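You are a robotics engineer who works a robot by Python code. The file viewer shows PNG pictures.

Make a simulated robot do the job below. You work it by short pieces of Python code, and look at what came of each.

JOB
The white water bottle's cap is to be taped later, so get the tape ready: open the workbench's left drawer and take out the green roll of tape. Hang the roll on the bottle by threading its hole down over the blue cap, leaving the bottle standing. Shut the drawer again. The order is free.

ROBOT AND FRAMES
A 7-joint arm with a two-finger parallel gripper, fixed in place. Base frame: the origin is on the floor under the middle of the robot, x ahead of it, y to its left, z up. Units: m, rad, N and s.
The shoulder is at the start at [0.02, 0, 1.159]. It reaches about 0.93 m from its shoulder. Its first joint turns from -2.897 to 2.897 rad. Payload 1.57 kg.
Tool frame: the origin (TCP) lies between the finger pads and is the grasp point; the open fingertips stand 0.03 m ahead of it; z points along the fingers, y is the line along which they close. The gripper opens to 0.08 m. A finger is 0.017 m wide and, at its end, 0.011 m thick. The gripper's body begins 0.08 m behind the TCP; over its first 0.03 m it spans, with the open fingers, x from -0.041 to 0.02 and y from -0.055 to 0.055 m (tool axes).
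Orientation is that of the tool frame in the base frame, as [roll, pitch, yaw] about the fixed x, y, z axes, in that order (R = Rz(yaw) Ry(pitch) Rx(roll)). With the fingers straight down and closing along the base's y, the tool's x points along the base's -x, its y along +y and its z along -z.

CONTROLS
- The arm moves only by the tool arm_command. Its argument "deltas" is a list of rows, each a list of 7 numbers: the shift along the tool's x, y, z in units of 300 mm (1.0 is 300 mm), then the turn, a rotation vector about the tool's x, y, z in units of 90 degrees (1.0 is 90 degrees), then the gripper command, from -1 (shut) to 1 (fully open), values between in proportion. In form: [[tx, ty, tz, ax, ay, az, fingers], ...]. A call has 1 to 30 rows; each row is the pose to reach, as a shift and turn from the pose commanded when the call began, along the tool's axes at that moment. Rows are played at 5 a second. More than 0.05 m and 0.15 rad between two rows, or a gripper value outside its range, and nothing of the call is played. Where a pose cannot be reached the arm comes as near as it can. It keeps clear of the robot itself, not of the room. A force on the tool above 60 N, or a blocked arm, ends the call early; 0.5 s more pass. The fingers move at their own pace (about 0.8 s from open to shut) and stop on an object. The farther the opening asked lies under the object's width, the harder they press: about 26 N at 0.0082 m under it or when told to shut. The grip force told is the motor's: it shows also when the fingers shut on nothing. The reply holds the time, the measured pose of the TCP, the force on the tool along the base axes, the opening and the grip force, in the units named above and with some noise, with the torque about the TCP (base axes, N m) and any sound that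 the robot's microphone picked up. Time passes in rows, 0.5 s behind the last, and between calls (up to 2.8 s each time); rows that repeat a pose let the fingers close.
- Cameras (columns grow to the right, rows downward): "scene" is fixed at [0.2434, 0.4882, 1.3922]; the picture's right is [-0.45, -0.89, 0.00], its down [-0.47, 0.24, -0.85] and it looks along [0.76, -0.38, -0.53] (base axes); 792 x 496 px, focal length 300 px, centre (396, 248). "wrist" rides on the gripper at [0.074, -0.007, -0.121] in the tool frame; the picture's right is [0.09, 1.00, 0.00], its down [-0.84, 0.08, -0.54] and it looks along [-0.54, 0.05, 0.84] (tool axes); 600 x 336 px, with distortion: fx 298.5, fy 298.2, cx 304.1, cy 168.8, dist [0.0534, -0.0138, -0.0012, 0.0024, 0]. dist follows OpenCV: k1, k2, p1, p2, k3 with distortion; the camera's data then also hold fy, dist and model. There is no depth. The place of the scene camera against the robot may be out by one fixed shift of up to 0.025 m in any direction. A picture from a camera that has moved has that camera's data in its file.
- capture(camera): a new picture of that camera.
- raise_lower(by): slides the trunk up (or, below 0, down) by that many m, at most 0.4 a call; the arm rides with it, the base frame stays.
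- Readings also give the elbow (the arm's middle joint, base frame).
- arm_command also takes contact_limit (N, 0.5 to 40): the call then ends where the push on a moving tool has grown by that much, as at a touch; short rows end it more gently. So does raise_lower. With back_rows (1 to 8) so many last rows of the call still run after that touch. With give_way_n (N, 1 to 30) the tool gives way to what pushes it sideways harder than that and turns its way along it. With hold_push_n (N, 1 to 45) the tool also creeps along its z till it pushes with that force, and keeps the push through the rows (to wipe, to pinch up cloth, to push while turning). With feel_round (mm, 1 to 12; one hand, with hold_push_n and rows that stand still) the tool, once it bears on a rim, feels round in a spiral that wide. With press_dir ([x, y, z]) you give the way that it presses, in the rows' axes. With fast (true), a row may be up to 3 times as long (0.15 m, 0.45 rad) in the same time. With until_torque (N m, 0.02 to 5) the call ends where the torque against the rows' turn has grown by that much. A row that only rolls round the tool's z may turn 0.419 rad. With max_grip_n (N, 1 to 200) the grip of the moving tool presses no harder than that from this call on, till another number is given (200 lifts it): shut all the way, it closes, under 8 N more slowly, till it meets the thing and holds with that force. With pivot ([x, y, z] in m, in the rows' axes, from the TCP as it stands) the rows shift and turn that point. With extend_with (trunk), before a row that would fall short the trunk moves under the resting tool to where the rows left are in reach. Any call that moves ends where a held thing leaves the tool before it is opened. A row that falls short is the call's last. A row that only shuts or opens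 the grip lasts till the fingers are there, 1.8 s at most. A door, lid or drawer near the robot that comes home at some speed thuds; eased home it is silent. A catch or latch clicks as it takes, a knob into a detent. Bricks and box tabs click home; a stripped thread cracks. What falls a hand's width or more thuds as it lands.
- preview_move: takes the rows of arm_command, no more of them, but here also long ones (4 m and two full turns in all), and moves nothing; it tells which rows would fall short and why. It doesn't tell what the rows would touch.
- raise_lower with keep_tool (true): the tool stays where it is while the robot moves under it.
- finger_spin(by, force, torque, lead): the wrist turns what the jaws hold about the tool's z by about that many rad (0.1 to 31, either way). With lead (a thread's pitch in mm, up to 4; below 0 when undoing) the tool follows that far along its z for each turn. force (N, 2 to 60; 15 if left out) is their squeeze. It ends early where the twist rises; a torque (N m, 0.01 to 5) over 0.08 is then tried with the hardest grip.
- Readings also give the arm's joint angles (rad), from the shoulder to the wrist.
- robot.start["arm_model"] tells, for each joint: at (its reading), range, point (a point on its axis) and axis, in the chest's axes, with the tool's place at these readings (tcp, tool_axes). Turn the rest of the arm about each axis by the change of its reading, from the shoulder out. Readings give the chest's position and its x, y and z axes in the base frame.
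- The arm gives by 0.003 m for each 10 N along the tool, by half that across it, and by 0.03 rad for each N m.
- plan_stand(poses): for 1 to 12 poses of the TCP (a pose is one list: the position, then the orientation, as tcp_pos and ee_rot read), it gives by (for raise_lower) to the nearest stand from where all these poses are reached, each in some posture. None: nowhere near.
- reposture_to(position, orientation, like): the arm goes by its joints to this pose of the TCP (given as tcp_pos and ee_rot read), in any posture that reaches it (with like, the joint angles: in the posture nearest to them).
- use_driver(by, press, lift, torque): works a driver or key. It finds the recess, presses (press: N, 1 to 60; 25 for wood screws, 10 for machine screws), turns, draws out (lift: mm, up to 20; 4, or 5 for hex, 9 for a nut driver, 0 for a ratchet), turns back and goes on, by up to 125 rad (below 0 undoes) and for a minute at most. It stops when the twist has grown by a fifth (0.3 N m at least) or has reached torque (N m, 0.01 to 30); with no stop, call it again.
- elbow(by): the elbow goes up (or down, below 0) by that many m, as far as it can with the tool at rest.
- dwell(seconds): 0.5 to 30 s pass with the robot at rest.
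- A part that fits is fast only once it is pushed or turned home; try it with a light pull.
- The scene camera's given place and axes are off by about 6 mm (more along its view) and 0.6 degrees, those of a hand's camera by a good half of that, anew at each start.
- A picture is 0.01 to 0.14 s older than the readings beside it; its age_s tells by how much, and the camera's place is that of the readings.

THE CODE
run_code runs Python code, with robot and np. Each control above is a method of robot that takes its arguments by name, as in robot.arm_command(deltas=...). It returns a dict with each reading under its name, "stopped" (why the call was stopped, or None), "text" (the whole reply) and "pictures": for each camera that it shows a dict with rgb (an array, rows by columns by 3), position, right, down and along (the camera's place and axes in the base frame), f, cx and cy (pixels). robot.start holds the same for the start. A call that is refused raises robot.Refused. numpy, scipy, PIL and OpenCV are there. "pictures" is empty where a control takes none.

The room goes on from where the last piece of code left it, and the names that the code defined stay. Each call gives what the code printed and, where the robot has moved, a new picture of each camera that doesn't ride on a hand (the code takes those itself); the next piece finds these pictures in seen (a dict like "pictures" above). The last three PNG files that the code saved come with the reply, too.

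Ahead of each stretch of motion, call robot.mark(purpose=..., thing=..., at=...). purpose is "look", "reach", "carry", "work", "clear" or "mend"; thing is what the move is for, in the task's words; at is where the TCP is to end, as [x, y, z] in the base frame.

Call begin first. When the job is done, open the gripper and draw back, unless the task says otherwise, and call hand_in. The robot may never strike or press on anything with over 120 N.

Request:
begin()

```text
The code runs in /workdir/runs/start0.
clock: 0.0
tcp_pos: [0.4114, -0.1054, 1.1739]
ee_rot: [-3.141, 0.0, 3.14]
contact_force: [0.3, -0.8, 0.1]
ft_torque: [-0.03, 0.01, 0.0]
opening: 0.0801
finger_force: 0.1
joint angles: [0.072, 0.14, -0.209, 1.871, 0.031, 1.136, -0.291]
elbow: [0.103, -0.0118, 1.5085]
trunk travel left (down, up): [-0.339, 0.141]
chest position: [-0.0003, -0.0002, 1.1595]
chest axes: [[1.0, -0.0002, 0.0], [0.0002, 1.0, 0.0], [0.0, 0.0, 1.0]]
at 0 s; pictures: scene
```

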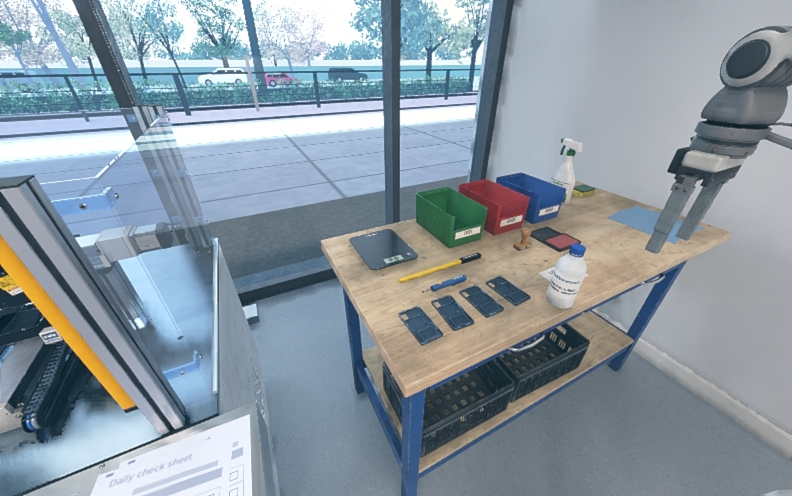

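```python
import numpy as np, cv2
from PIL import Image
s=robot.start
for k,v in s.items():
    if k not in('pictures',): print(k,v)
for c,p in s['pictures'].items():
    print(c,{k:v for k,v in p.items() if k!='rgb'})
r=robot.capture(camera='wrist')
p=r['pictures']['wrist']
print({k:v for k,v in p.items() if k!='rgb'})
Image.fromarray(p['rgb']).resize((1200,672),Image.LANCZOS).save('w0.png')
W0=p
S0=s['pictures']['scene']
Image.fromarray(S0['rgb']).crop((380,170,760,440)).resize((1520,1080),Image.LANCZOS).save('s0.png')
```

```text
stopped None
text clock: 0.0
tcp_pos: [0.4114, -0.1054, 1.1739]
ee_rot: [-3.141, 0.0, 3.14]
contact_force: [0.3, -0.8, 0.1]
ft_torque: [-0.03, 0.01, 0.0]
opening: 0.0801
finger_force: 0.1
joint angles: [0.072, 0.14, -0.209, 1.871, 0.031, 1.136, -0.291]
elbow: [0.103, -0.0118, 1.5085]
trunk travel left (down, up): [-0.339, 0.141]
chest position: [-0.0003, -0.0002, 1.1595]
chest axes: [[1.0, -0.0002, 0.0], [0.0002, 1.0, 0.0], [0.0, 0.0, 1.0]]
clock 0.0
tcp_pos [0.4114, -0.1054, 1.1739]
ee_rot [-3.141, 0.0, 3.14]
contact_force [0.3, -0.8, 0.1]
ft_torque [-0.03, 0.01, 0.0]
opening 0.0801
finger_force 0.1
joint angles [0.072, 0.14, -0.209, 1.871, 0.031, 1.136, -0.291]
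elbow [0.103, -0.0118, 1.5085]
trunk travel left (down, up) [-0.339, 0.141]
chest position [-0.0003, -0.0002, 1.1595]
chest axes [[1.0, -0.0002, 0.0], [0.0002, 1.0, 0.0], [0.0, 0.0, 1.0]]
arm_model {'at': [0.07226, 0.13893, -0.20857, 1.87029, 0.03159, 1.13551, -0.29199], 'range': [[-2.86234, 2.86234], [-1.46608, 2.05949], [-2.56563, 2.56563], [0.03491, 2.56563], [-2.86234, 2.86234], [-2.00713, 2.00713], [-3.00197, 3.00197]], 'point': [[0.02, 0.0, -0.14], [0.02, 0.0, 0.0], [0.0349, -0.0011, 0.107], [0.1023, -0.0131, 0.3519], [0.2109, -0.0446, 0.337], [0.4116, -0.105, 0.2395], [0.4116, -0.105, 0.1695]], 'axis': [[0.0, 0.0, -1.0], [0.0722, 0.9974, 0.0], [0.1381, -0.01, 0.9904], [0.2752, 0.961, -0.0287], [0.8683, -0.2612, -0.4217], [0.2881, 0.9576, 0.0], [-0.0001, 0.0, -1.0]], 'slides': [False, False, False, False, False, False, False], 'tcp': [0.4116, -0.105, 0.0145], 'tool_axes': [[-1.0, 0.0002, 0.0001], [0.0002, 1.0, 0.0], [-0.0001, 0.0, -1.0]]}
scene {'position': array([0.2434, 0.4882, 1.3922]), 'right': array([-0.4516, -0.8922,  0.    ]), 'down': array([-0.4704,  0.2381, -0.8497]), 'along': array([ 0.7581, -0.3837, -0.5273]), 'f': 299.9, 'cx': 396.0, 'cy': 248.0, 'age_s': 0.059}
wrist {'position': array([ 0.3373, -0.1123,  1.295 ]), 'right': array([-0.0928,  0.9957, -0.0015]), 'down': array([0.8373, 0.0788, 0.5411]), 'along': array([ 0.5389,  0.0489, -0.841 ]), 'f': 298.5, 'cx': 304.1, 'cy': 168.8, 'fy': 298.2, 'dist': array([ 0.0534, -0.0138, -0.0012,  0.0024,  0.    ]), 'model': 'radial', 'age_s': 0.033}
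{'position': array([ 0.3373, -0.1123,  1.295 ]), 'right': array([-0.0928,  0.9957, -0.0015]), 'down': array([0.8373, 0.0788, 0.5411]), 'along': array([ 0.5389,  0.0489, -0.841 ]), 'f': 298.5, 'cx': 304.1, 'cy': 168.8, 'fy': 298.2, 'dist': array([ 0.0534, -0.0138, -0.0012,  0.0024,  0.    ]), 'model': 'radial', 'age_s': 0.033}
at 0 s; pictures: w0.png, s0.png
```

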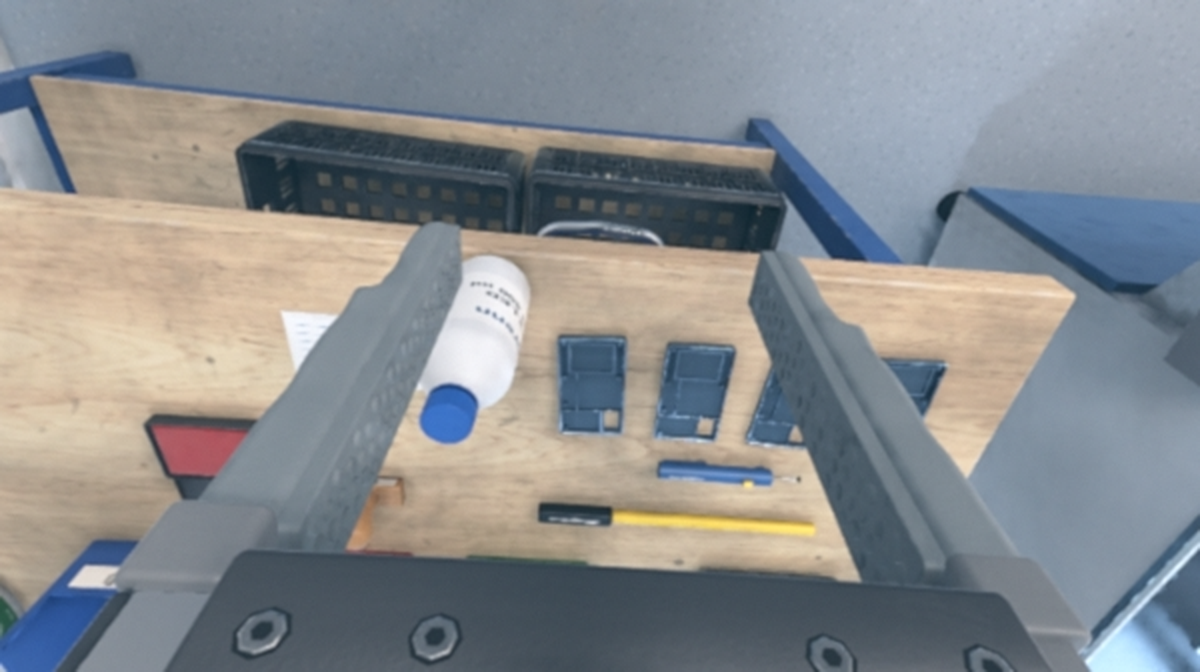

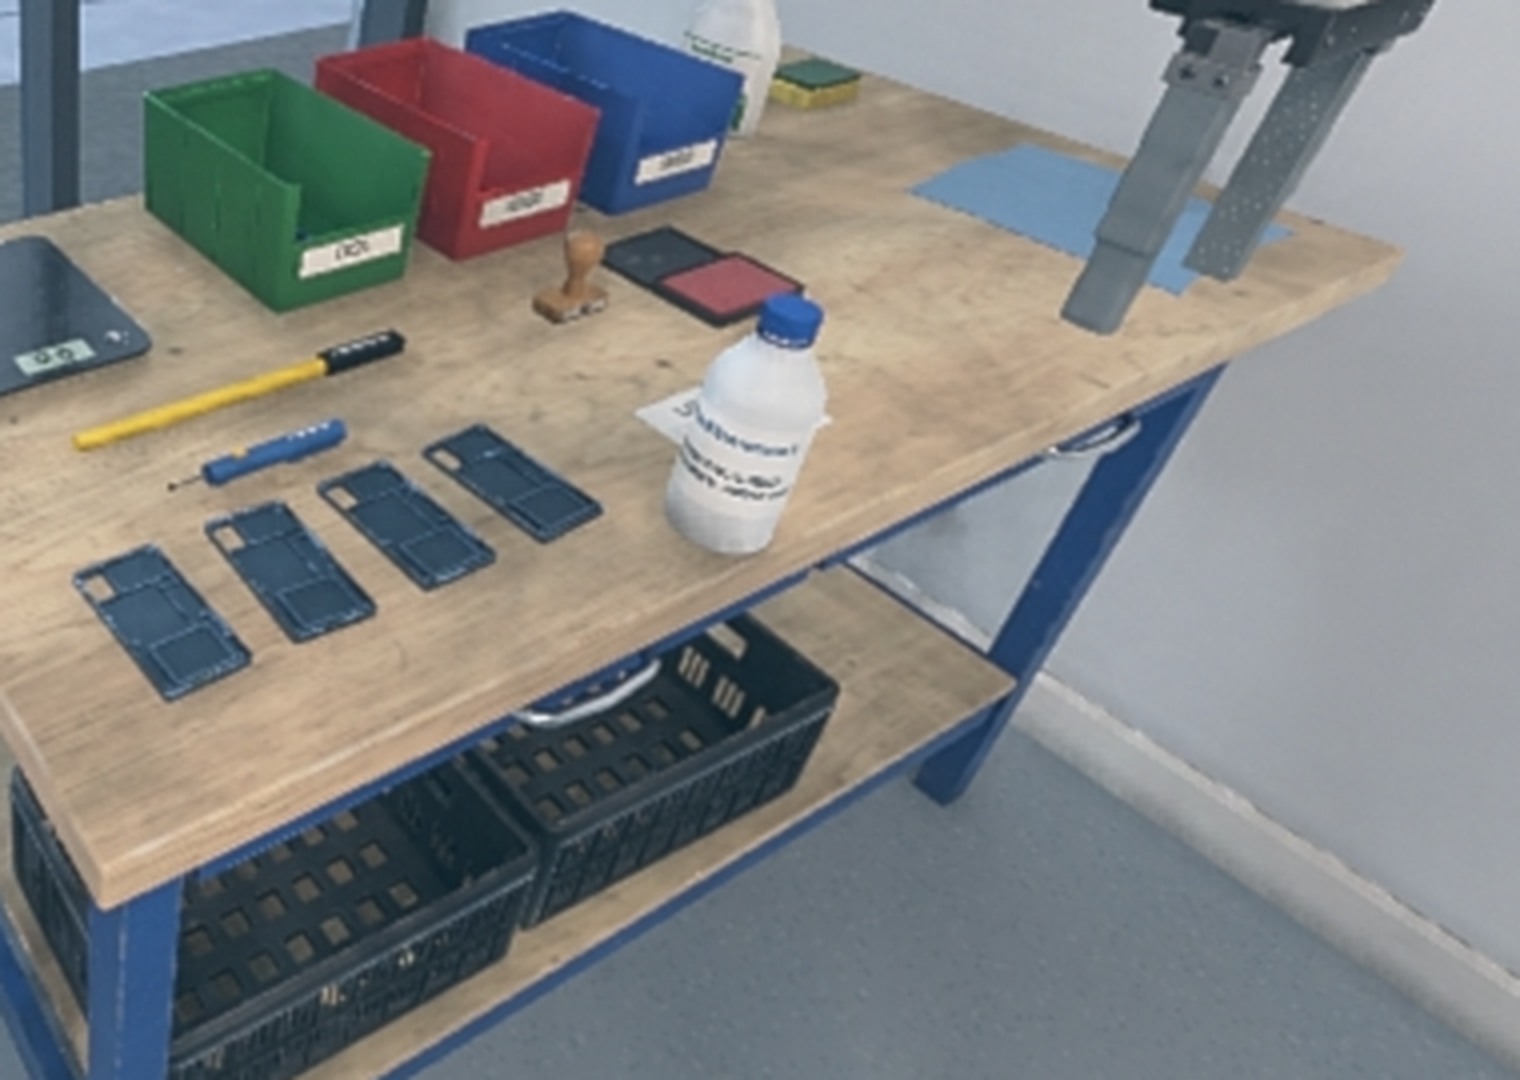

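```python
from scipy.spatial.transform import Rotation as Rot, Slerp
def ray(p,u,v):
    if 'dist' in p:
        K=np.array([[p['f'],0,p['cx']],[0,p['fy'],p['cy']],[0,0,1]])
        x,y=cv2.undistortPoints(np.array([[[u,v]]],float),K,np.array(p['dist']))[0,0]
    else:
        x,y=(u-p['cx'])/p['f'],(v-p['cy'])/p['f']
    d=x*np.array(p['right'])+y*np.array(p['down'])+np.array(p['along'])
    return np.array(p['position']),d/np.linalg.norm(d)
def proj(p,P):
    P=np.atleast_2d(P)-np.array(p['position'])
    c=np.stack([P@p['right'],P@p['down'],P@p['along']],1)
    if 'dist' in p:
        K=np.array([[p['f'],0,p['cx']],[0,p['fy'],p['cy']],[0,0,1]])
        return cv2.projectPoints(c,np.zeros(3),np.zeros(3),K,np.array(p['dist']))[0][:,0]
    return np.stack([p['cx']+p['f']*c[:,0]/c[:,2],p['cy']+p['f']*c[:,1]/c[:,2]],1)
def tri(*rays):
    A=np.zeros((3,3));b=np.zeros(3)
    for o,d in rays:
        M=np.eye(3)-np.outer(d,d);A+=M;b+=M@o
    P=np.linalg.solve(A,b)
    return P,[round(float(np.linalg.norm(np.cross(P-o,d))),4) for o,d in rays]
def onz(p,u,v,z):
    o,d=ray(p,u,v);return o+d*(z-o[2])/d[2]
def zoom(p,box,k,name,grid=10,pts=None):
    im=Image.fromarray(p['rgb']).crop(box).resize(((box[2]-box[0])*k,(box[3]-box[1])*k),Image.BICUBIC)
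    a=np.array(im)
    if grid:
        for x in range((box[0]//grid+1)*grid,box[2],grid):
            X=int((x-box[0]+.5)*k);cv2.line(a,(X,0),(X,8),(255,0,0),1);cv2.putText(a,str(x),(X-12,22),0,.4,(255,0,0),1)
            for y in range((box[1]//grid+1)*grid,box[3],grid):
                cv2.circle(a,(X,int((y-box[1]+.5)*k)),1,(255,0,0),-1)
        for y in range((box[1]//grid+1)*grid,box[3],grid):
            Y=int((y-box[1]+.5)*k);cv2.line(a,(0,Y),(8,Y),(255,0,0),1);cv2.putText(a,str(y),(10,Y+4),0,.4,(255,0,0),1)
    if pts is not None:
        for u,v in pts:
            cv2.circle(a,(int(round((u-box[0]+.5)*k)),int(round((v-box[1]+.5)*k))),2,(255,0,255),-1)
    Image.fromarray(a).save(name)
np.set_printoptions(precision=4,suppress=True)
def sc(x,y): return (380+x/4-.5,170+y/4-.5)
def wc(x,y): return (x/2-.5,y/2-.5)
F={'corner':((105,880),(1073,295)),'cap':((793,308),(447,421)),'pen_y':((77,442),(814,529)),'pen_k':((403,340),(540,513)),'sd':((170,487),(800,480)),'ph':((601,510),(560,337)),'ph2':((545,540),(626,338)),'ph3':((478,424),(560,433)),'handle':((595,706),(600,226))}
for k,(a,b) in F.items(): print(k,*tri(ray(S0,*sc(*a)),ray(W0,*wc(*b))))
zoom(S0,(490,310,580,370),14,'a.png');zoom(W0,(250,90,350,140),12,'b.png');zoom(S0,(530,230,610,320),12,'c.png')
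```

```text
corner [0.556  0.3068 0.8311] [0.0023, 0.0023]
cap [ 0.5987 -0.1923  1.0055] [0.0034, 0.0034]
pen_y [0.8612 0.1653 0.8448] [0.0037, 0.0037]
pen_k [ 0.8632 -0.141   0.845 ] [0.002, 0.002]
sd [0.7874 0.1301 0.8446] [0.0033, 0.0033]
ph [ 0.6393 -0.1304  0.8353] [0.0042, 0.0042]
ph2 [ 0.6328 -0.0702  0.8381] [0.004, 0.004]
ph3 [ 0.7548 -0.1249  0.835 ] [0.003, 0.003]
handle [ 0.5791 -0.1002  0.7135] [0.0054, 0.0054]
at 0 s; pictures: a.png, b.png, c.png
```

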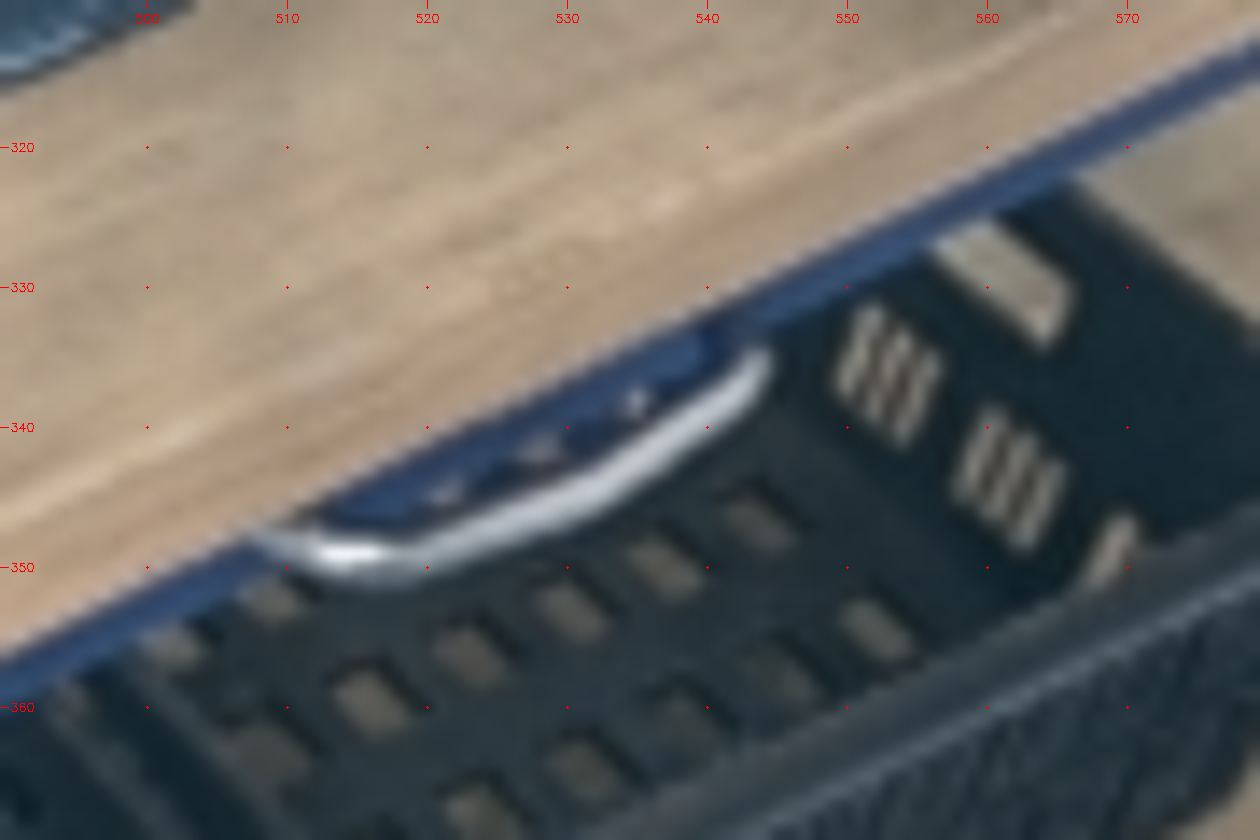

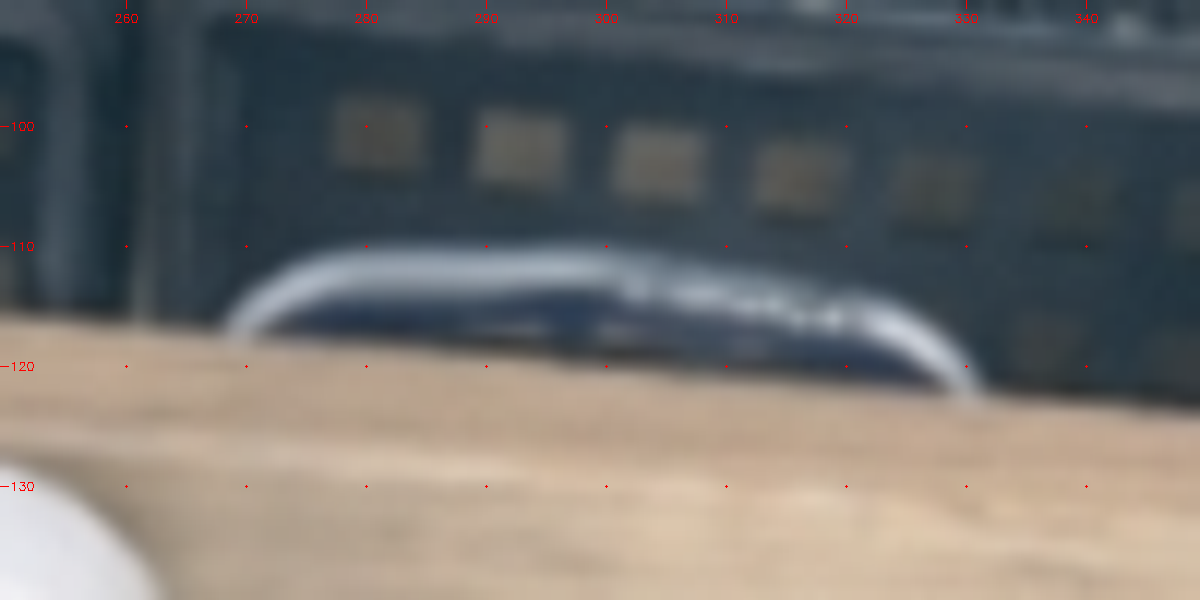

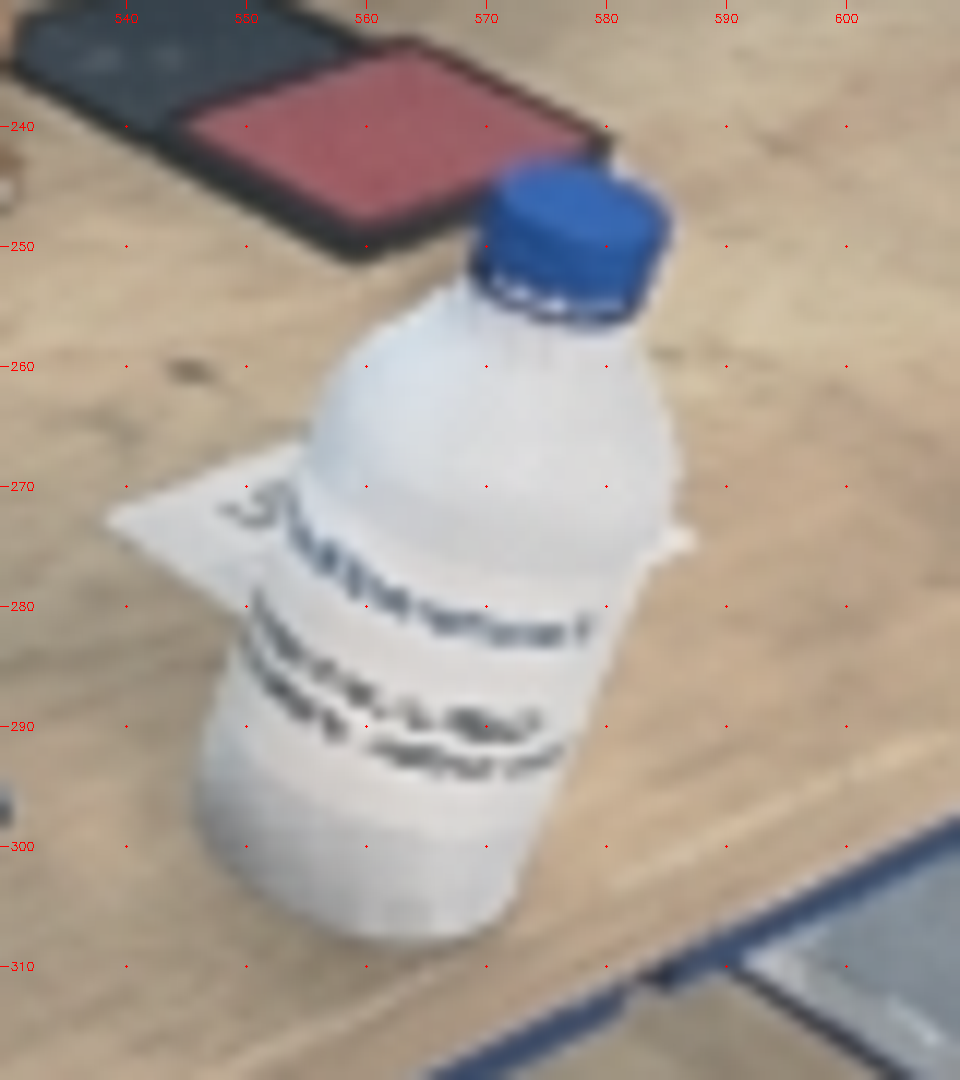

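```python
def Rof(r): return Rot.from_euler('xyz',r['ee_rot'])
R0=Rof(s);P0=np.array(s['tcp_pos'])
tips=np.array([[x,y,0.03] for x in(-.0085,.0085) for y in(-.051,-.04,.04,.051)])
zoom(S0,(630,190,720,265),12,'a.png',pts=proj(S0,P0+R0.apply(tips)))
zoom(W0,(190,90,430,170),5,'b.png',pts=proj(W0,P0+R0.apply(tips)))
# bench edges
for uv in [(10,205),(600,256),(1073,295)]: print('top edge w',onz(W0,*wc(*uv),0.831))
for uv in [(0,188),(600,238),(1050,275)]: print('low edge w',onz(W0,*wc(*uv),0.79))
for uv in [(105,880),(1403,250)]: print('top edge s',onz(S0,*sc(*uv),0.831))
print(tri(ray(S0,*sc(105,908)),ray(W0,*wc(1050,275))))
print('handle',tri(ray(S0,531,345),ray(W0,299.5,112.3)))
def Rh(p,side=-1):
    p=np.radians(p);z=np.array([np.cos(p),0,-np.sin(p)]);x=np.array([0,side,0.]);y=np.cross(z,x)
    return Rot.from_matrix(np.stack([x,y,z],1))
def pose(P,R): return list(map(float,P))+list(map(float,R.as_euler('xyz')))
for side in(-1,1):
  for p,x in[(25,.578),(25,.45),(25,.35),(25,.28),(45,.35),(45,.28),(60,.28),(60,.22)]:
    r=robot.plan_stand(poses=[pose([x,-.1,.714],Rh(p,side))]);print(side,p,x,r['text'][:200])
```

```text
top edge w [ 0.5552 -0.5665  0.831 ]
top edge w [ 0.5524 -0.1008  0.831 ]
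top edge w [0.5535 0.3058 0.831 ]
low edge w [ 0.5597 -0.6081  0.79  ]
low edge w [ 0.5537 -0.1013  0.79  ]
low edge w [0.5544 0.3122 0.79  ]
top edge s [0.5587 0.3066 0.831 ]
top edge s [ 0.5693 -1.1312  0.831 ]
(array([0.5552, 0.3049, 0.8017]), [0.0054, 0.0054])
handle (array([ 0.5735, -0.1005,  0.7243]), [0.0047, 0.0047])
-1 25 0.578 by: 0.0
-1 25 0.45 by: 0.0
-1 25 0.35 by: None
-1 25 0.28 by: None
-1 45 0.35 by: -0.1
-1 45 0.28 by: None
-1 60 0.28 by: None
-1 60 0.22 by: None
1 25 0.578 by: 0.0
1 25 0.45 by: 0.0
1 25 0.35 by: None
1 25 0.28 by: None
1 45 0.35 by: -0.1
1 45 0.28 by: None
1 60 0.28 by: None
1 60 0.22 by: None
at 0 s; pictures: scene, a.png, b.png
```

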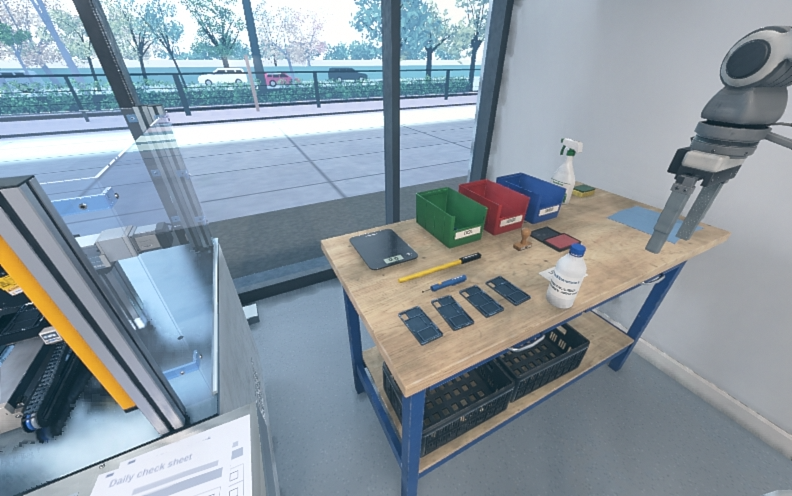

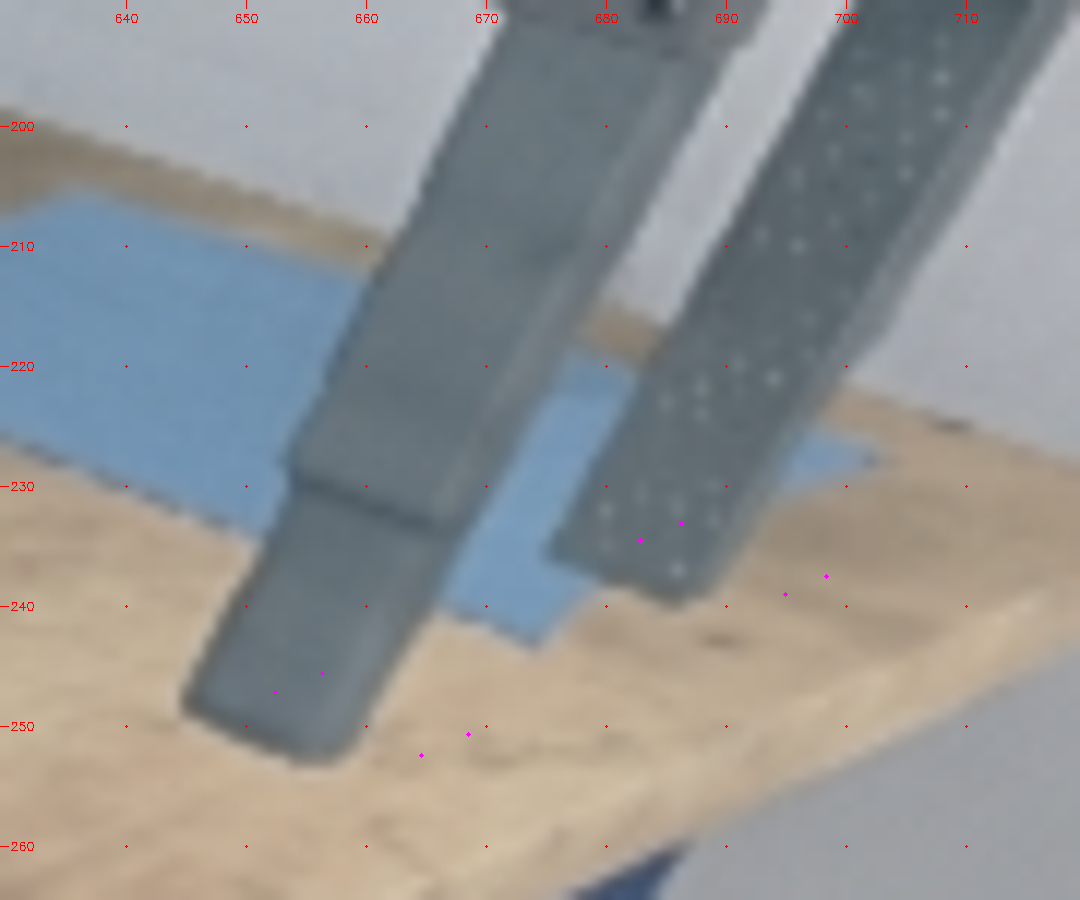

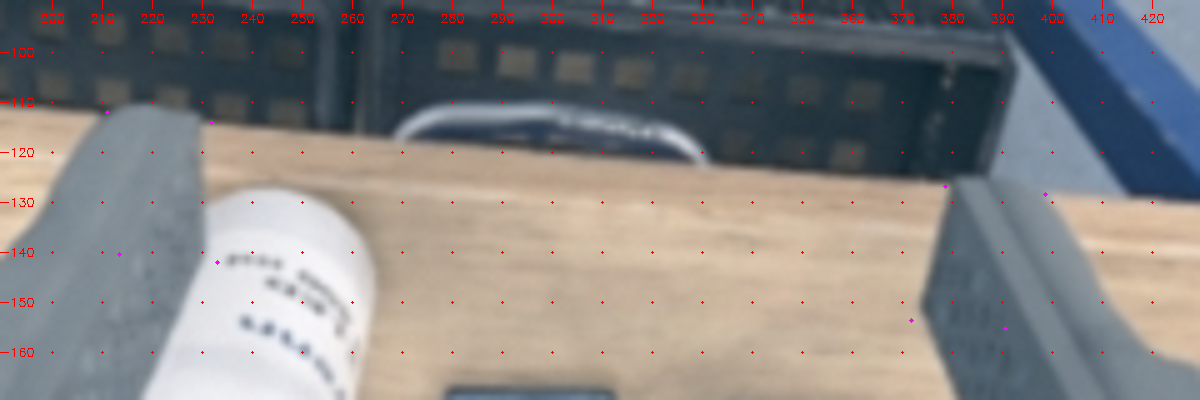

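```python
def rows_from(P0,R0,poses):
    out=[]
    for P,R,g in poses:
        d=R0.inv().apply(np.array(P)-P0)/0.3
        a=(R0.inv()*R).as_rotvec()/(np.pi/2)
        out.append([*map(float,d),*map(float,a),float(g)])
    return out
for p in (15,25,35,45,55,70,90):
    print(p,[(x,robot.plan_stand(poses=[pose([x,-.1,.72],Rh(p,-1))])['by']) for x in (.42,.39,.36,.33,.30,.27)])
for side in(-1,1):
    ps=[([.47,-.1,.78],Rh(25,side),0),([.56,-.1,.73],Rh(25,side),0)]+[([x,-.1,.73],Rh(25,side),0) for x in(.5,.45,.42,.39,.36,.33)]
    print(robot.preview_move(deltas=rows_from(P0,R0,ps))['text'])
```

```text
15 [(0.42, 0.0), (0.39, None), (0.36, None), (0.33, None), (0.3, None), (0.27, None)]
25 [(0.42, 0.0), (0.39, -0.1), (0.36, None), (0.33, None), (0.3, None), (0.27, None)]
35 [(0.42, 0.0), (0.39, 0.0), (0.36, None), (0.33, None), (0.3, None), (0.27, None)]
45 [(0.42, 0.0), (0.39, 0.0), (0.36, 0.0), (0.33, None), (0.3, None), (0.27, None)]
55 [(0.42, 0.0), (0.39, 0.0), (0.36, 0.0), (0.33, 0.0), (0.3, None), (0.27, None)]
70 [(0.42, 0.0), (0.39, 0.0), (0.36, 0.0), (0.33, 0.0), (0.3, 0.0), (0.27, 0.0)]
90 [(0.42, 0.0), (0.39, 0.0), (0.36, 0.0), (0.33, 0.0), (0.3, 0.0), (0.27, 0.0)]
would fall short: row 6, 7, 8 (row 6: the arm would meet the robot's body; short by 0.017 m and 0.0 rad; no clear posture reaches the last pose from here; it does with the tool turned by [0.0, 0.524, 0.0] rad about the base axes; with extend_with the robot looks for a place from which the rows are in reach)
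would fall short: row 6, 7, 8 (row 6: the arm would meet the robot's body; short by 0.017 m and 0.0 rad; no clear posture reaches the last pose from here; it does with the tool turned by [0.0, 0.524, 0.0] rad about the base axes; with extend_with the robot looks for a place from which the rows are in reach)
at 0 s; pictures: scene
```

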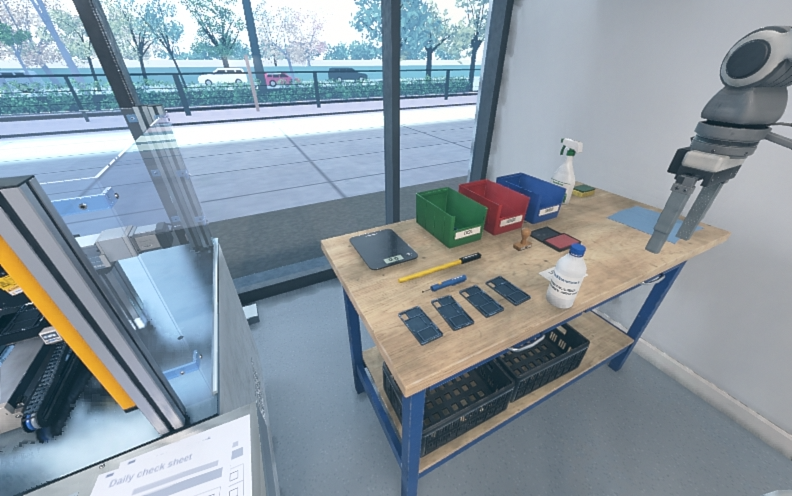

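```python
def Rhy(p,yaw,side=-1):
    # yaw>0: fingers point to the left (+y), the wrist lies to the right
    R=Rh(p,side);n=np.array([np.sin(np.radians(p)),0,np.cos(np.radians(p))])
    return Rot.from_rotvec(n*np.radians(yaw))*R
for yaw in (20,30,45):
  for p in (15,30):
    print(yaw,p,[(x,robot.plan_stand(poses=[pose([x,-.1,.72],Rhy(p,yaw))])['by']) for x in (.39,.36,.33,.30,.27)])
```

```text
20 15 [(0.39, -0.2), (0.36, -0.2), (0.33, -0.2), (0.3, -0.2), (0.27, None)]
20 30 [(0.39, 0.0), (0.36, -0.1), (0.33, -0.1), (0.3, None), (0.27, None)]
30 15 [(0.39, 0.0), (0.36, 0.0), (0.33, -0.2), (0.3, -0.2), (0.27, -0.2)]
30 30 [(0.39, 0.0), (0.36, 0.0), (0.33, 0.0), (0.3, -0.2), (0.27, -0.2)]
45 15 [(0.39, 0.0), (0.36, 0.0), (0.33, 0.0), (0.3, 0.0), (0.27, -0.2)]
45 30 [(0.39, 0.0), (0.36, 0.0), (0.33, 0.0), (0.3, 0.0), (0.27, -0.2)]
at 0 s; pictures: scene
```

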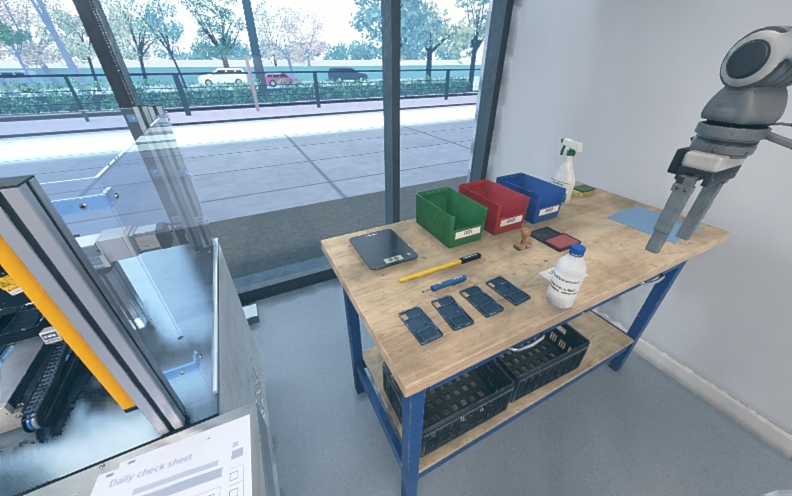

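```python
AM=s['arm_model']
def fk(q,chest=np.array([0,0,1.1595])):
    R=np.eye(3);t=np.zeros(3);pts=[];axs=[]
    for i in range(7):
        a=np.array(AM['axis'][i]);p=np.array(AM['point'][i])
        pts.append(R@p+t+chest);axs.append(R@a)
        Ri=Rot.from_rotvec(a/np.linalg.norm(a)*(q[i]-AM['at'][i])).as_matrix()
        t=t+R@(p-Ri@p);R=R@Ri
    return R@np.array(AM['tcp'])+t+chest,Rot.from_matrix(R@np.array(AM['tool_axes']).T),np.array(pts),np.array(axs)
def ik(q,P,R):
    q=np.array(q,float)
    for _ in range(40):
        p,r,pts,axs=fk(q)
        e=np.r_[P-p,0.3*(R*r.inv()).as_rotvec()]
        J=np.r_[np.cross(axs,p-pts).T,0.3*axs.T]
        q+=0.5*J.T@np.linalg.solve(J@J.T+1e-4*np.eye(6),e)
    return q
def g_of(w): return float(np.clip(w/0.04-1,-1,1))
def timed(fn,ds=0.04,da=0.12,nmin=2):
    # fn(u)->(P,R,g); returns eased samples
    U=np.linspace(0,1,301);S=[fn(u) for u in U]
    c=np.r_[0,np.cumsum([max(np.linalg.norm(S[i+1][0]-S[i][0])/ds,(S[i][1].inv()*S[i+1][1]).magnitude()/da,1e-6) for i in range(300)])]
    n=max(nmin,int(np.ceil(c[-1]/0.75)))
    t=np.linspace(0,1,1001);v=np.minimum(1,np.minimum(t,1-t)/0.25);e=np.cumsum(v);e/=e[-1]
    return [fn(np.interp(np.interp((i+1)/n,t,e)*c[-1],c,U)) for i in range(n)]
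def bez(pts,u):
    pts=[np.array(p,float) for p in pts]
    while len(pts)>1: pts=[(1-u)*a+u*b for a,b in zip(pts,pts[1:])]
    return pts[0]
def slerp(A,B,u): return A*Rot.from_rotvec((A.inv()*B).as_rotvec()*float(np.clip(u,0,1)))
H=np.array([.574,-.1005,.724])
for yaw in (0,15,25):
    Rg=Rhy(20,yaw,1);pre=H-Rg.apply([0,0,0.095])
    ps=timed(lambda u:(bez([P0,[.42,-.13,.84],pre],u),slerp(R0,Rg,u),1-u))
    ps2=[(H-Rg.apply([0,0,0.015]),Rg,0)]+[(H-[d,0,0]-Rhy(p,yaw,1).apply([0,0,.015]),Rhy(p,yaw,1),0) for d,p in[(.05,20),(.1,27),(.15,36),(.2,45),(.25,54),(.28,60)]]
    q=s['joint angles'];print('yaw',yaw,len(ps))
    for i,(P,R,g) in enumerate(ps+ps2):
        q=ik(q,P,R)
        if i%3==0 or i>=len(ps)-1: print(i,P,q.round(2),fk(q)[2][3].round(2))
    print(robot.preview_move(deltas=rows_from(P0,R0,ps[::-2][::-1]+ps2))['text'])
```

```text
yaw 0 22
0 [ 0.4115 -0.1057  1.1703] [ 0.08  0.14 -0.21  1.88  0.04  1.12 -0.29] [ 0.1  -0.01  1.51]
3 [ 0.4133 -0.1093  1.1177] [ 0.12  0.18 -0.22  2.01  0.18  0.91 -0.33] [ 0.12 -0.02  1.51]
6 [ 0.4195 -0.1145  1.0189] [ 0.33  0.33 -0.12  2.2   0.69  0.54 -0.67] [ 0.16 -0.05  1.49]
9 [ 0.4298 -0.1166  0.929 ] [ 0.75  0.61  0.25  2.3   1.74  0.36 -1.65] [ 0.2  -0.15  1.44]
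12 [ 0.4437 -0.1151  0.8557] [ 0.7   0.92  0.14  2.29  2.32  0.76 -2.08] [ 0.26 -0.19  1.35]
15 [ 0.4614 -0.11    0.799 ] [ 0.74  1.23  0.2   2.2   2.49  1.1  -2.13] [ 0.28 -0.23  1.25]
18 [ 0.4785 -0.1033  0.7653] [ 0.78  1.46  0.28  2.08  2.56  1.31 -2.11] [ 0.28 -0.25  1.17]
21 [ 0.4847 -0.1005  0.7565] [ 0.79  1.53  0.31  2.04  2.58  1.37 -2.1 ] [ 0.28 -0.25  1.14]
22 [ 0.5599 -0.1005  0.7291] [ 0.71  1.59  0.37  1.78  2.64  1.2  -2.04] [ 0.3  -0.22  1.12]
23 [ 0.5099 -0.1005  0.7291] [ 0.75  1.59  0.33  1.91  2.59  1.31 -2.07] [ 0.29 -0.24  1.12]
24 [ 0.4606 -0.1005  0.7308] [ 0.78  1.53  0.29  2.07  2.63  1.3  -2.1 ] [ 0.28 -0.25  1.14]
25 [ 0.4119 -0.1005  0.7328] [ 0.8   1.46  0.25  2.21  2.7   1.24 -2.13] [ 0.28 -0.25  1.17]
26 [ 0.3634 -0.1005  0.7346] [ 0.8   1.39  0.21  2.33  2.77  1.18 -2.14] [ 0.28 -0.25  1.19]
27 [ 0.3152 -0.1005  0.7361] [ 0.79  1.34  0.16  2.43  2.83  1.1  -2.16] [ 0.27 -0.25  1.21]
28 [ 0.2865 -0.1005  0.737 ] [ 0.78  1.3   0.14  2.48  2.88  1.04 -2.16] [ 0.28 -0.25  1.22]
would fall short: row 18 (row 18: the arm would meet the robot's body; short by 0.031 m and 0.122 rad; no clear posture reaches the last pose from here; it does with the tool turned by [0.0, 0.262, 0.0] rad about the base axes; with extend_with the robot looks for a place from which the rows are in reach)
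yaw 15 21
0 [ 0.4115 -0.1057  1.1702] [ 0.08  0.14 -0.21  1.88  0.04  1.12 -0.29] [ 0.1  -0.01  1.51]
3 [ 0.4134 -0.1096  1.1157] [ 0.13  0.19 -0.22  1.99  0.19  0.93 -0.36] [ 0.12 -0.02  1.51]
6 [ 0.4204 -0.1166  1.0109] [ 0.36  0.38 -0.12  2.16  0.71  0.62 -0.73] [ 0.17 -0.06  1.48]
9 [ 0.4321 -0.1219  0.9178] [ 0.73  0.67  0.17  2.21  1.41  0.48 -1.38] [ 0.21 -0.16  1.42]
12 [ 0.4482 -0.125   0.843 ] [ 0.86  1.    0.23  2.15  1.91  0.66 -1.84] [ 0.24 -0.24  1.33]
15 [ 0.4685 -0.1259  0.7869] [ 0.93  1.3   0.27  2.03  2.07  0.9  -1.92] [ 0.24 -0.28  1.22]
18 [ 0.4845 -0.1253  0.7596] [ 0.98  1.48  0.32  1.93  2.12  1.03 -1.91] [ 0.23 -0.29  1.16]
20 [ 0.4878 -0.1251  0.7554] [ 0.98  1.51  0.33  1.91  2.13  1.06 -1.9 ] [ 0.23 -0.29  1.15]
21 [ 0.5604 -0.1044  0.729 ] [ 0.86  1.6   0.4   1.69  2.2   0.96 -1.85] [ 0.26 -0.26  1.12]
22 [ 0.5104 -0.1044  0.729 ] [ 0.92  1.59  0.35  1.82  2.17  1.04 -1.92] [ 0.25 -0.28  1.12]
23 [ 0.4611 -0.1044  0.7306] [ 0.96  1.52  0.3   1.97  2.22  1.01 -1.95] [ 0.24 -0.29  1.15]
24 [ 0.4123 -0.1044  0.7325] [ 0.97  1.43  0.25  2.12  2.28  0.95 -1.96] [ 0.23 -0.29  1.18]
25 [ 0.3638 -0.1044  0.7342] [ 0.97  1.36  0.2   2.23  2.33  0.87 -1.96] [ 0.23 -0.29  1.2 ]
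26 [ 0.3155 -0.1044  0.7357] [ 0.96  1.29  0.15  2.33  2.38  0.79 -1.95] [ 0.23 -0.29  1.23]
27 [ 0.2868 -0.1044  0.7365] [ 0.95  1.25  0.11  2.37  2.41  0.73 -1.94] [ 0.23 -0.28  1.24]
every row is in reach
yaw 25 20
0 [ 0.4115 -0.1057  1.17  ] [ 0.08  0.14 -0.21  1.88  0.04  1.12 -0.29] [ 0.1  -0.01  1.51]
3 [ 0.4137 -0.11    1.1117] [ 0.14  0.21 -0.22  1.99  0.21  0.94 -0.38] [ 0.12 -0.02  1.5 ]
6 [ 0.4217 -0.1184  1.0017] [ 0.39  0.43 -0.11  2.12  0.73  0.67 -0.77] [ 0.19 -0.07  1.47]
9 [ 0.4355 -0.1262  0.9051] [ 0.72  0.74  0.13  2.13  1.29  0.58 -1.28] [ 0.22 -0.17  1.4 ]
12 [ 0.4546 -0.1329  0.8291] [ 0.9   1.08  0.23  2.02  1.62  0.69 -1.6 ] [ 0.23 -0.26  1.3 ]
15 [ 0.4781 -0.1382  0.775 ] [ 1.    1.37  0.29  1.86  1.75  0.86 -1.65] [ 0.22 -0.3   1.2 ]
18 [ 0.4921 -0.1405  0.7546] [ 1.03  1.51  0.33  1.77  1.78  0.94 -1.63] [ 0.21 -0.3   1.15]
19 [ 0.4931 -0.1406  0.7534] [ 1.03  1.52  0.33  1.76  1.78  0.95 -1.62] [ 0.21 -0.3   1.15]
20 [ 0.5612 -0.1068  0.7286] [ 0.9   1.62  0.41  1.58  1.86  0.87 -1.59] [ 0.25 -0.27  1.11]
21 [ 0.5112 -0.1068  0.7286] [ 0.97  1.6   0.37  1.71  1.85  0.93 -1.69] [ 0.23 -0.29  1.12]
22 [ 0.4619 -0.1068  0.7302] [ 1.01  1.52  0.31  1.87  1.89  0.89 -1.72] [ 0.22 -0.3   1.14]
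23 [ 0.413  -0.1068  0.732 ] [ 1.03  1.43  0.26  2.01  1.93  0.81 -1.71] [ 0.21 -0.31  1.18]
24 [ 0.3644 -0.1068  0.7336] [ 1.04  1.36  0.21  2.13  1.96  0.74 -1.68] [ 0.21 -0.31  1.2 ]
25 [ 0.316  -0.1068  0.735 ] [ 1.04  1.29  0.15  2.22  1.97  0.65 -1.64] [ 0.2  -0.3   1.23]
26 [ 0.2872 -0.1068  0.7358] [ 1.04  1.26  0.12  2.27  1.96  0.59 -1.61] [ 0.2  -0.3   1.24]
every row is in reach
at 0 s; pictures: scene
```

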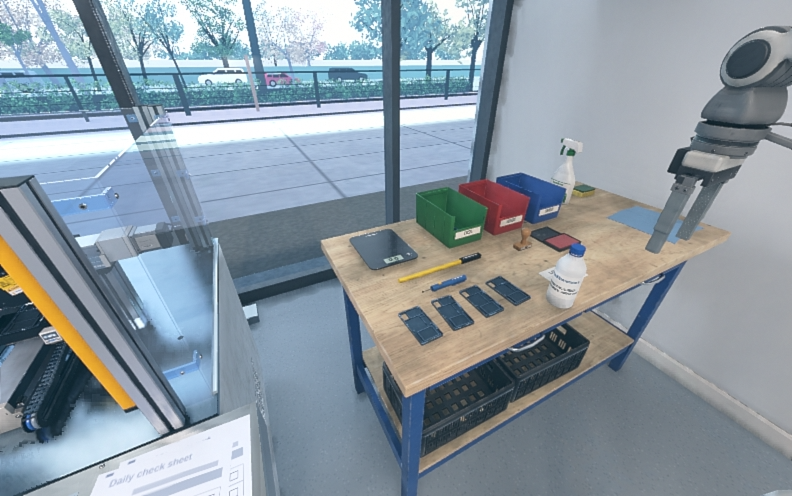

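```python
LOG=[];PICS=[]
def now(n=3):
    rs=[robot.capture(camera='wrist') for _ in range(n)]
    return np.mean([r['tcp_pos'] for r in rs],0),Rot.concatenate([Rof(r) for r in rs]).mean(),rs[-1]
def snap(cam,n=3):
    rs=[robot.capture(camera=cam) for _ in range(n)]
    p=dict(rs[-1]['pictures'][cam])
    p['rgb']=np.mean([r['pictures'][cam]['rgb'] for r in rs],0).round().astype(np.uint8)
    for k in('position','right','down','along'): p[k]=np.mean([r['pictures'][cam][k] for r in rs],0)
    p['P']=np.mean([r['tcp_pos'] for r in rs],0);p['R']=Rot.concatenate([Rof(r) for r in rs]).mean();p['open']=rs[-1]['opening']
    return p
def show(p,name,k=2): Image.fromarray(p['rgb']).resize((p['rgb'].shape[1]*k,p['rgb'].shape[0]*k),Image.LANCZOS).save(name)
CP,CR=P0.copy(),R0
def play(ps,**kw):
    global CP,CR
    r=robot.arm_command(deltas=rows_from(CP,CR,ps),**kw);LOG.append(r)
    print(r['text'])
    if r['stopped'] is None and np.linalg.norm(np.array(r['tcp_pos'])-ps[-1][0])<0.006 and 'give_way_n' not in kw:
        CP,CR=np.array(ps[-1][0]),ps[-1][1]
    else:
        CP,CR=np.array(r['tcp_pos']),Rof(r);print('** resynced')
    print('err',np.array(r['tcp_pos'])-ps[-1][0],(Rof(r)*ps[-1][1].inv()).as_rotvec())
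    return r
Rg=Rhy(20,25,1);pre=H-Rg.apply([0,0,0.095])
ps=timed(lambda u:(bez([P0,[.42,-.13,.84],pre],u),slerp(R0,Rg,u),1-u))
robot.mark(purpose='reach',thing="left drawer's handle",at=pre.tolist())
r=play(ps)
W1=snap('wrist');S1=snap('scene');show(W1,'w.png')
```

```text
clock: 4.4
tcp_pos: [0.4942, -0.1384, 0.7534]
ee_rot: [1.893, -0.145, 1.984]
contact_force: [0.3, 0.2, -0.2]
ft_torque: [-0.01, 0.0, -0.01]
opening: 0.0395
finger_force: 0.1
joint angles: [1.028, 1.513, 0.33, 1.766, 1.791, 0.946, -1.625]
elbow: [0.2164, -0.3053, 1.1469]
joints allow a turn about the tool's z of: [4.538, -2.094]
trunk travel left (down, up): [-0.339, 0.141]
chest position: [-0.0003, -0.0002, 1.1595]
chest axes: [[1.0, 0.0, 0.0], [0.0, 1.0, 0.0001], [0.0, -0.0001, 1.0]]
err [ 0.0011  0.0022 -0.    ] [-0.0015  0.0032  0.0007]
Traceback (most recent call last):
  File "code7", line 29, in <module>
    W1=snap('wrist');S1=snap('scene');show(W1,'w.png')
  File "code7", line 11, in snap
    p['P']=np.mean([r['tcp_pos'] for r in rs],0);p['R']=Rot.concatenate([Rof(r) for r in rs]).mean();p['open']=rs[-1]['opening']
                    ~^^^^^^^^^^^
KeyError: 'tcp_pos'
at 4 s; pictures: scene
```

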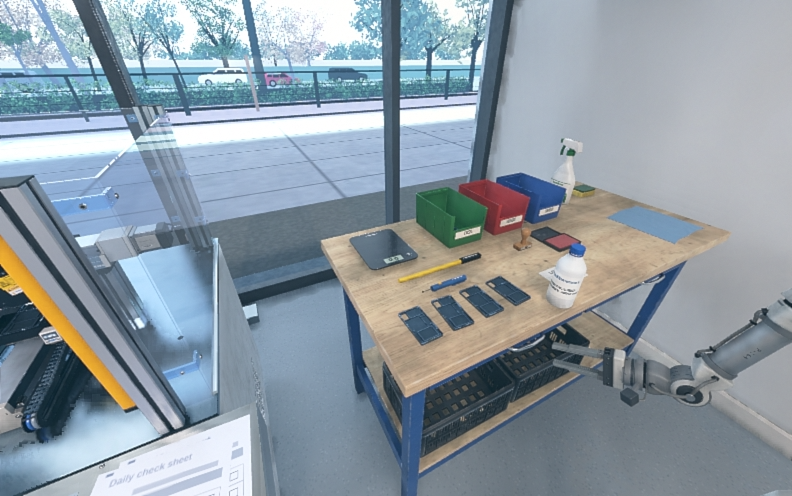

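```python
def camR(p): return Rot.from_matrix(np.stack([p['right'],p['down'],p['along']],1))
TC_R=R0.inv()*camR(W0);TC_P=R0.inv().apply(W0['position']-P0)
def snap(cam,n=3):
    rs=[robot.capture(camera=cam) for _ in range(n)]
    p=dict(rs[-1]['pictures'][cam])
    p['rgb']=np.mean([r['pictures'][cam]['rgb'] for r in rs],0).round().astype(np.uint8)
    for k in('position','right','down','along'): p[k]=np.mean([r['pictures'][cam][k] for r in rs],0)
    if cam=='wrist':
        p['R']=camR(p)*TC_R.inv();p['P']=p['position']-p['R'].apply(TC_P)
    return p
W1=snap('wrist');S1=snap('scene');show(W1,'w.png')
print(W1['P'],CP,TC_P)
zoom(S1,(490,310,660,420),7,'a.png')
```

```text
[ 0.4954 -0.14    0.7548] [ 0.4931 -0.1406  0.7534] [ 0.0741 -0.0071 -0.1211]
at 4 s; pictures: w.png, a.png
```

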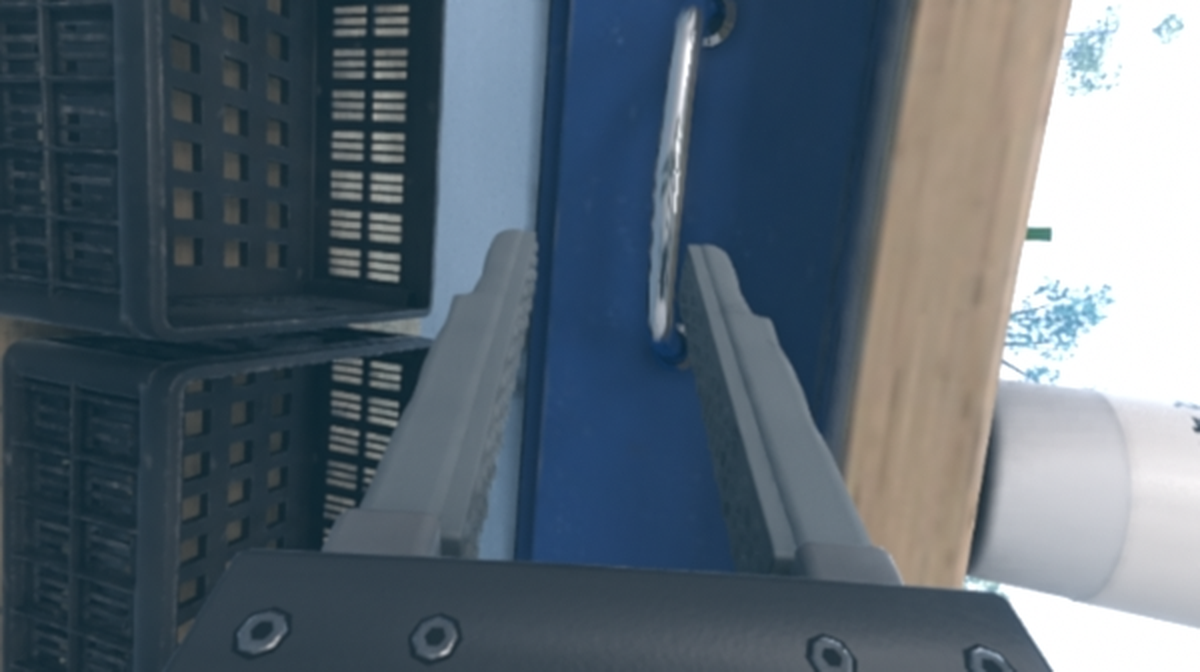

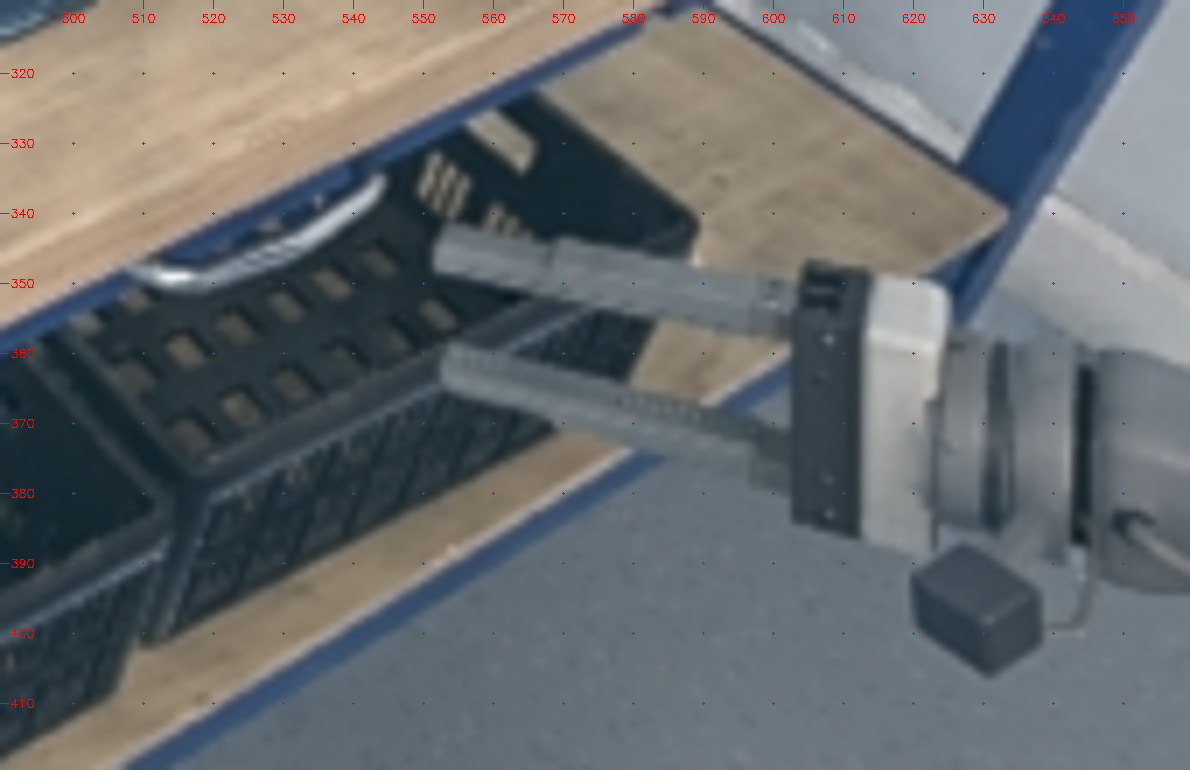

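```python
print('handle mid',tri(ray(W1,*wc(668,178)),ray(W0,299.5,112.3)))
def ony(p,u,v,y):
    o,d=ray(p,u,v);return o+d*(y-o[1])/d[1]
def onx(p,u,v,x):
    o,d=ray(p,u,v);return o+d*(x-o[0])/d[0]
def xz(r1,r2):
    (o1,d1),(o2,d2)=r1,r2
    t=np.linalg.solve(np.array([[d1[0],-d2[0]],[d1[2],-d2[2]]]),(o2-o1)[[0,2]]);return o1+t[0]*d1,o2+t[1]*d2
print('handle xz',xz(ray(W1,*wc(668,178)),ray(W0,299.5,112.3)))
print('top edge',xz(ray(W1,*wc(1028,200)),ray(W0,300,129)))
print('low edge',xz(ray(W1,*wc(887,200)),ray(W0,300,120)))
from scipy.optimize import least_squares
def adj(p,x):
    q=dict(p);R=Rot.from_rotvec(x[3:6])
    q['position']=p['position']+x[:3]
    for k in('right','down','along'): q[k]=R.apply(p[k])
    return q
def adjw(p,x):
    R=camR(p);return adj(p,np.r_[R.apply(x[:3]),R.apply(x[3:6])])
tips1=np.array([[x,y,0.03] for x in(-.0085,.0085) for y in(-.031,-.02,.02,.031)])
zoom(S1,(540,330,590,380),18,'a.png',pts=proj(S1,W1['P']+W1['R'].apply(tips1)))
zoom(W1,(220,0,400,200),5,'b.png',pts=proj(W1,W1['P']+W1['R'].apply(tips1)))
```

```text
handle mid (array([ 0.5573, -0.0991,  0.7509]), [0.0025, 0.0025])
handle xz (array([ 0.5578, -0.0966,  0.7506]), array([ 0.5578, -0.1016,  0.7506]))
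top edge (array([ 0.5471, -0.1005,  0.848 ]), array([ 0.5471, -0.1002,  0.848 ]))
low edge (array([ 0.5455, -0.102 ,  0.8153]), array([ 0.5455, -0.1008,  0.8153]))
at 4 s; pictures: a.png, b.png
```

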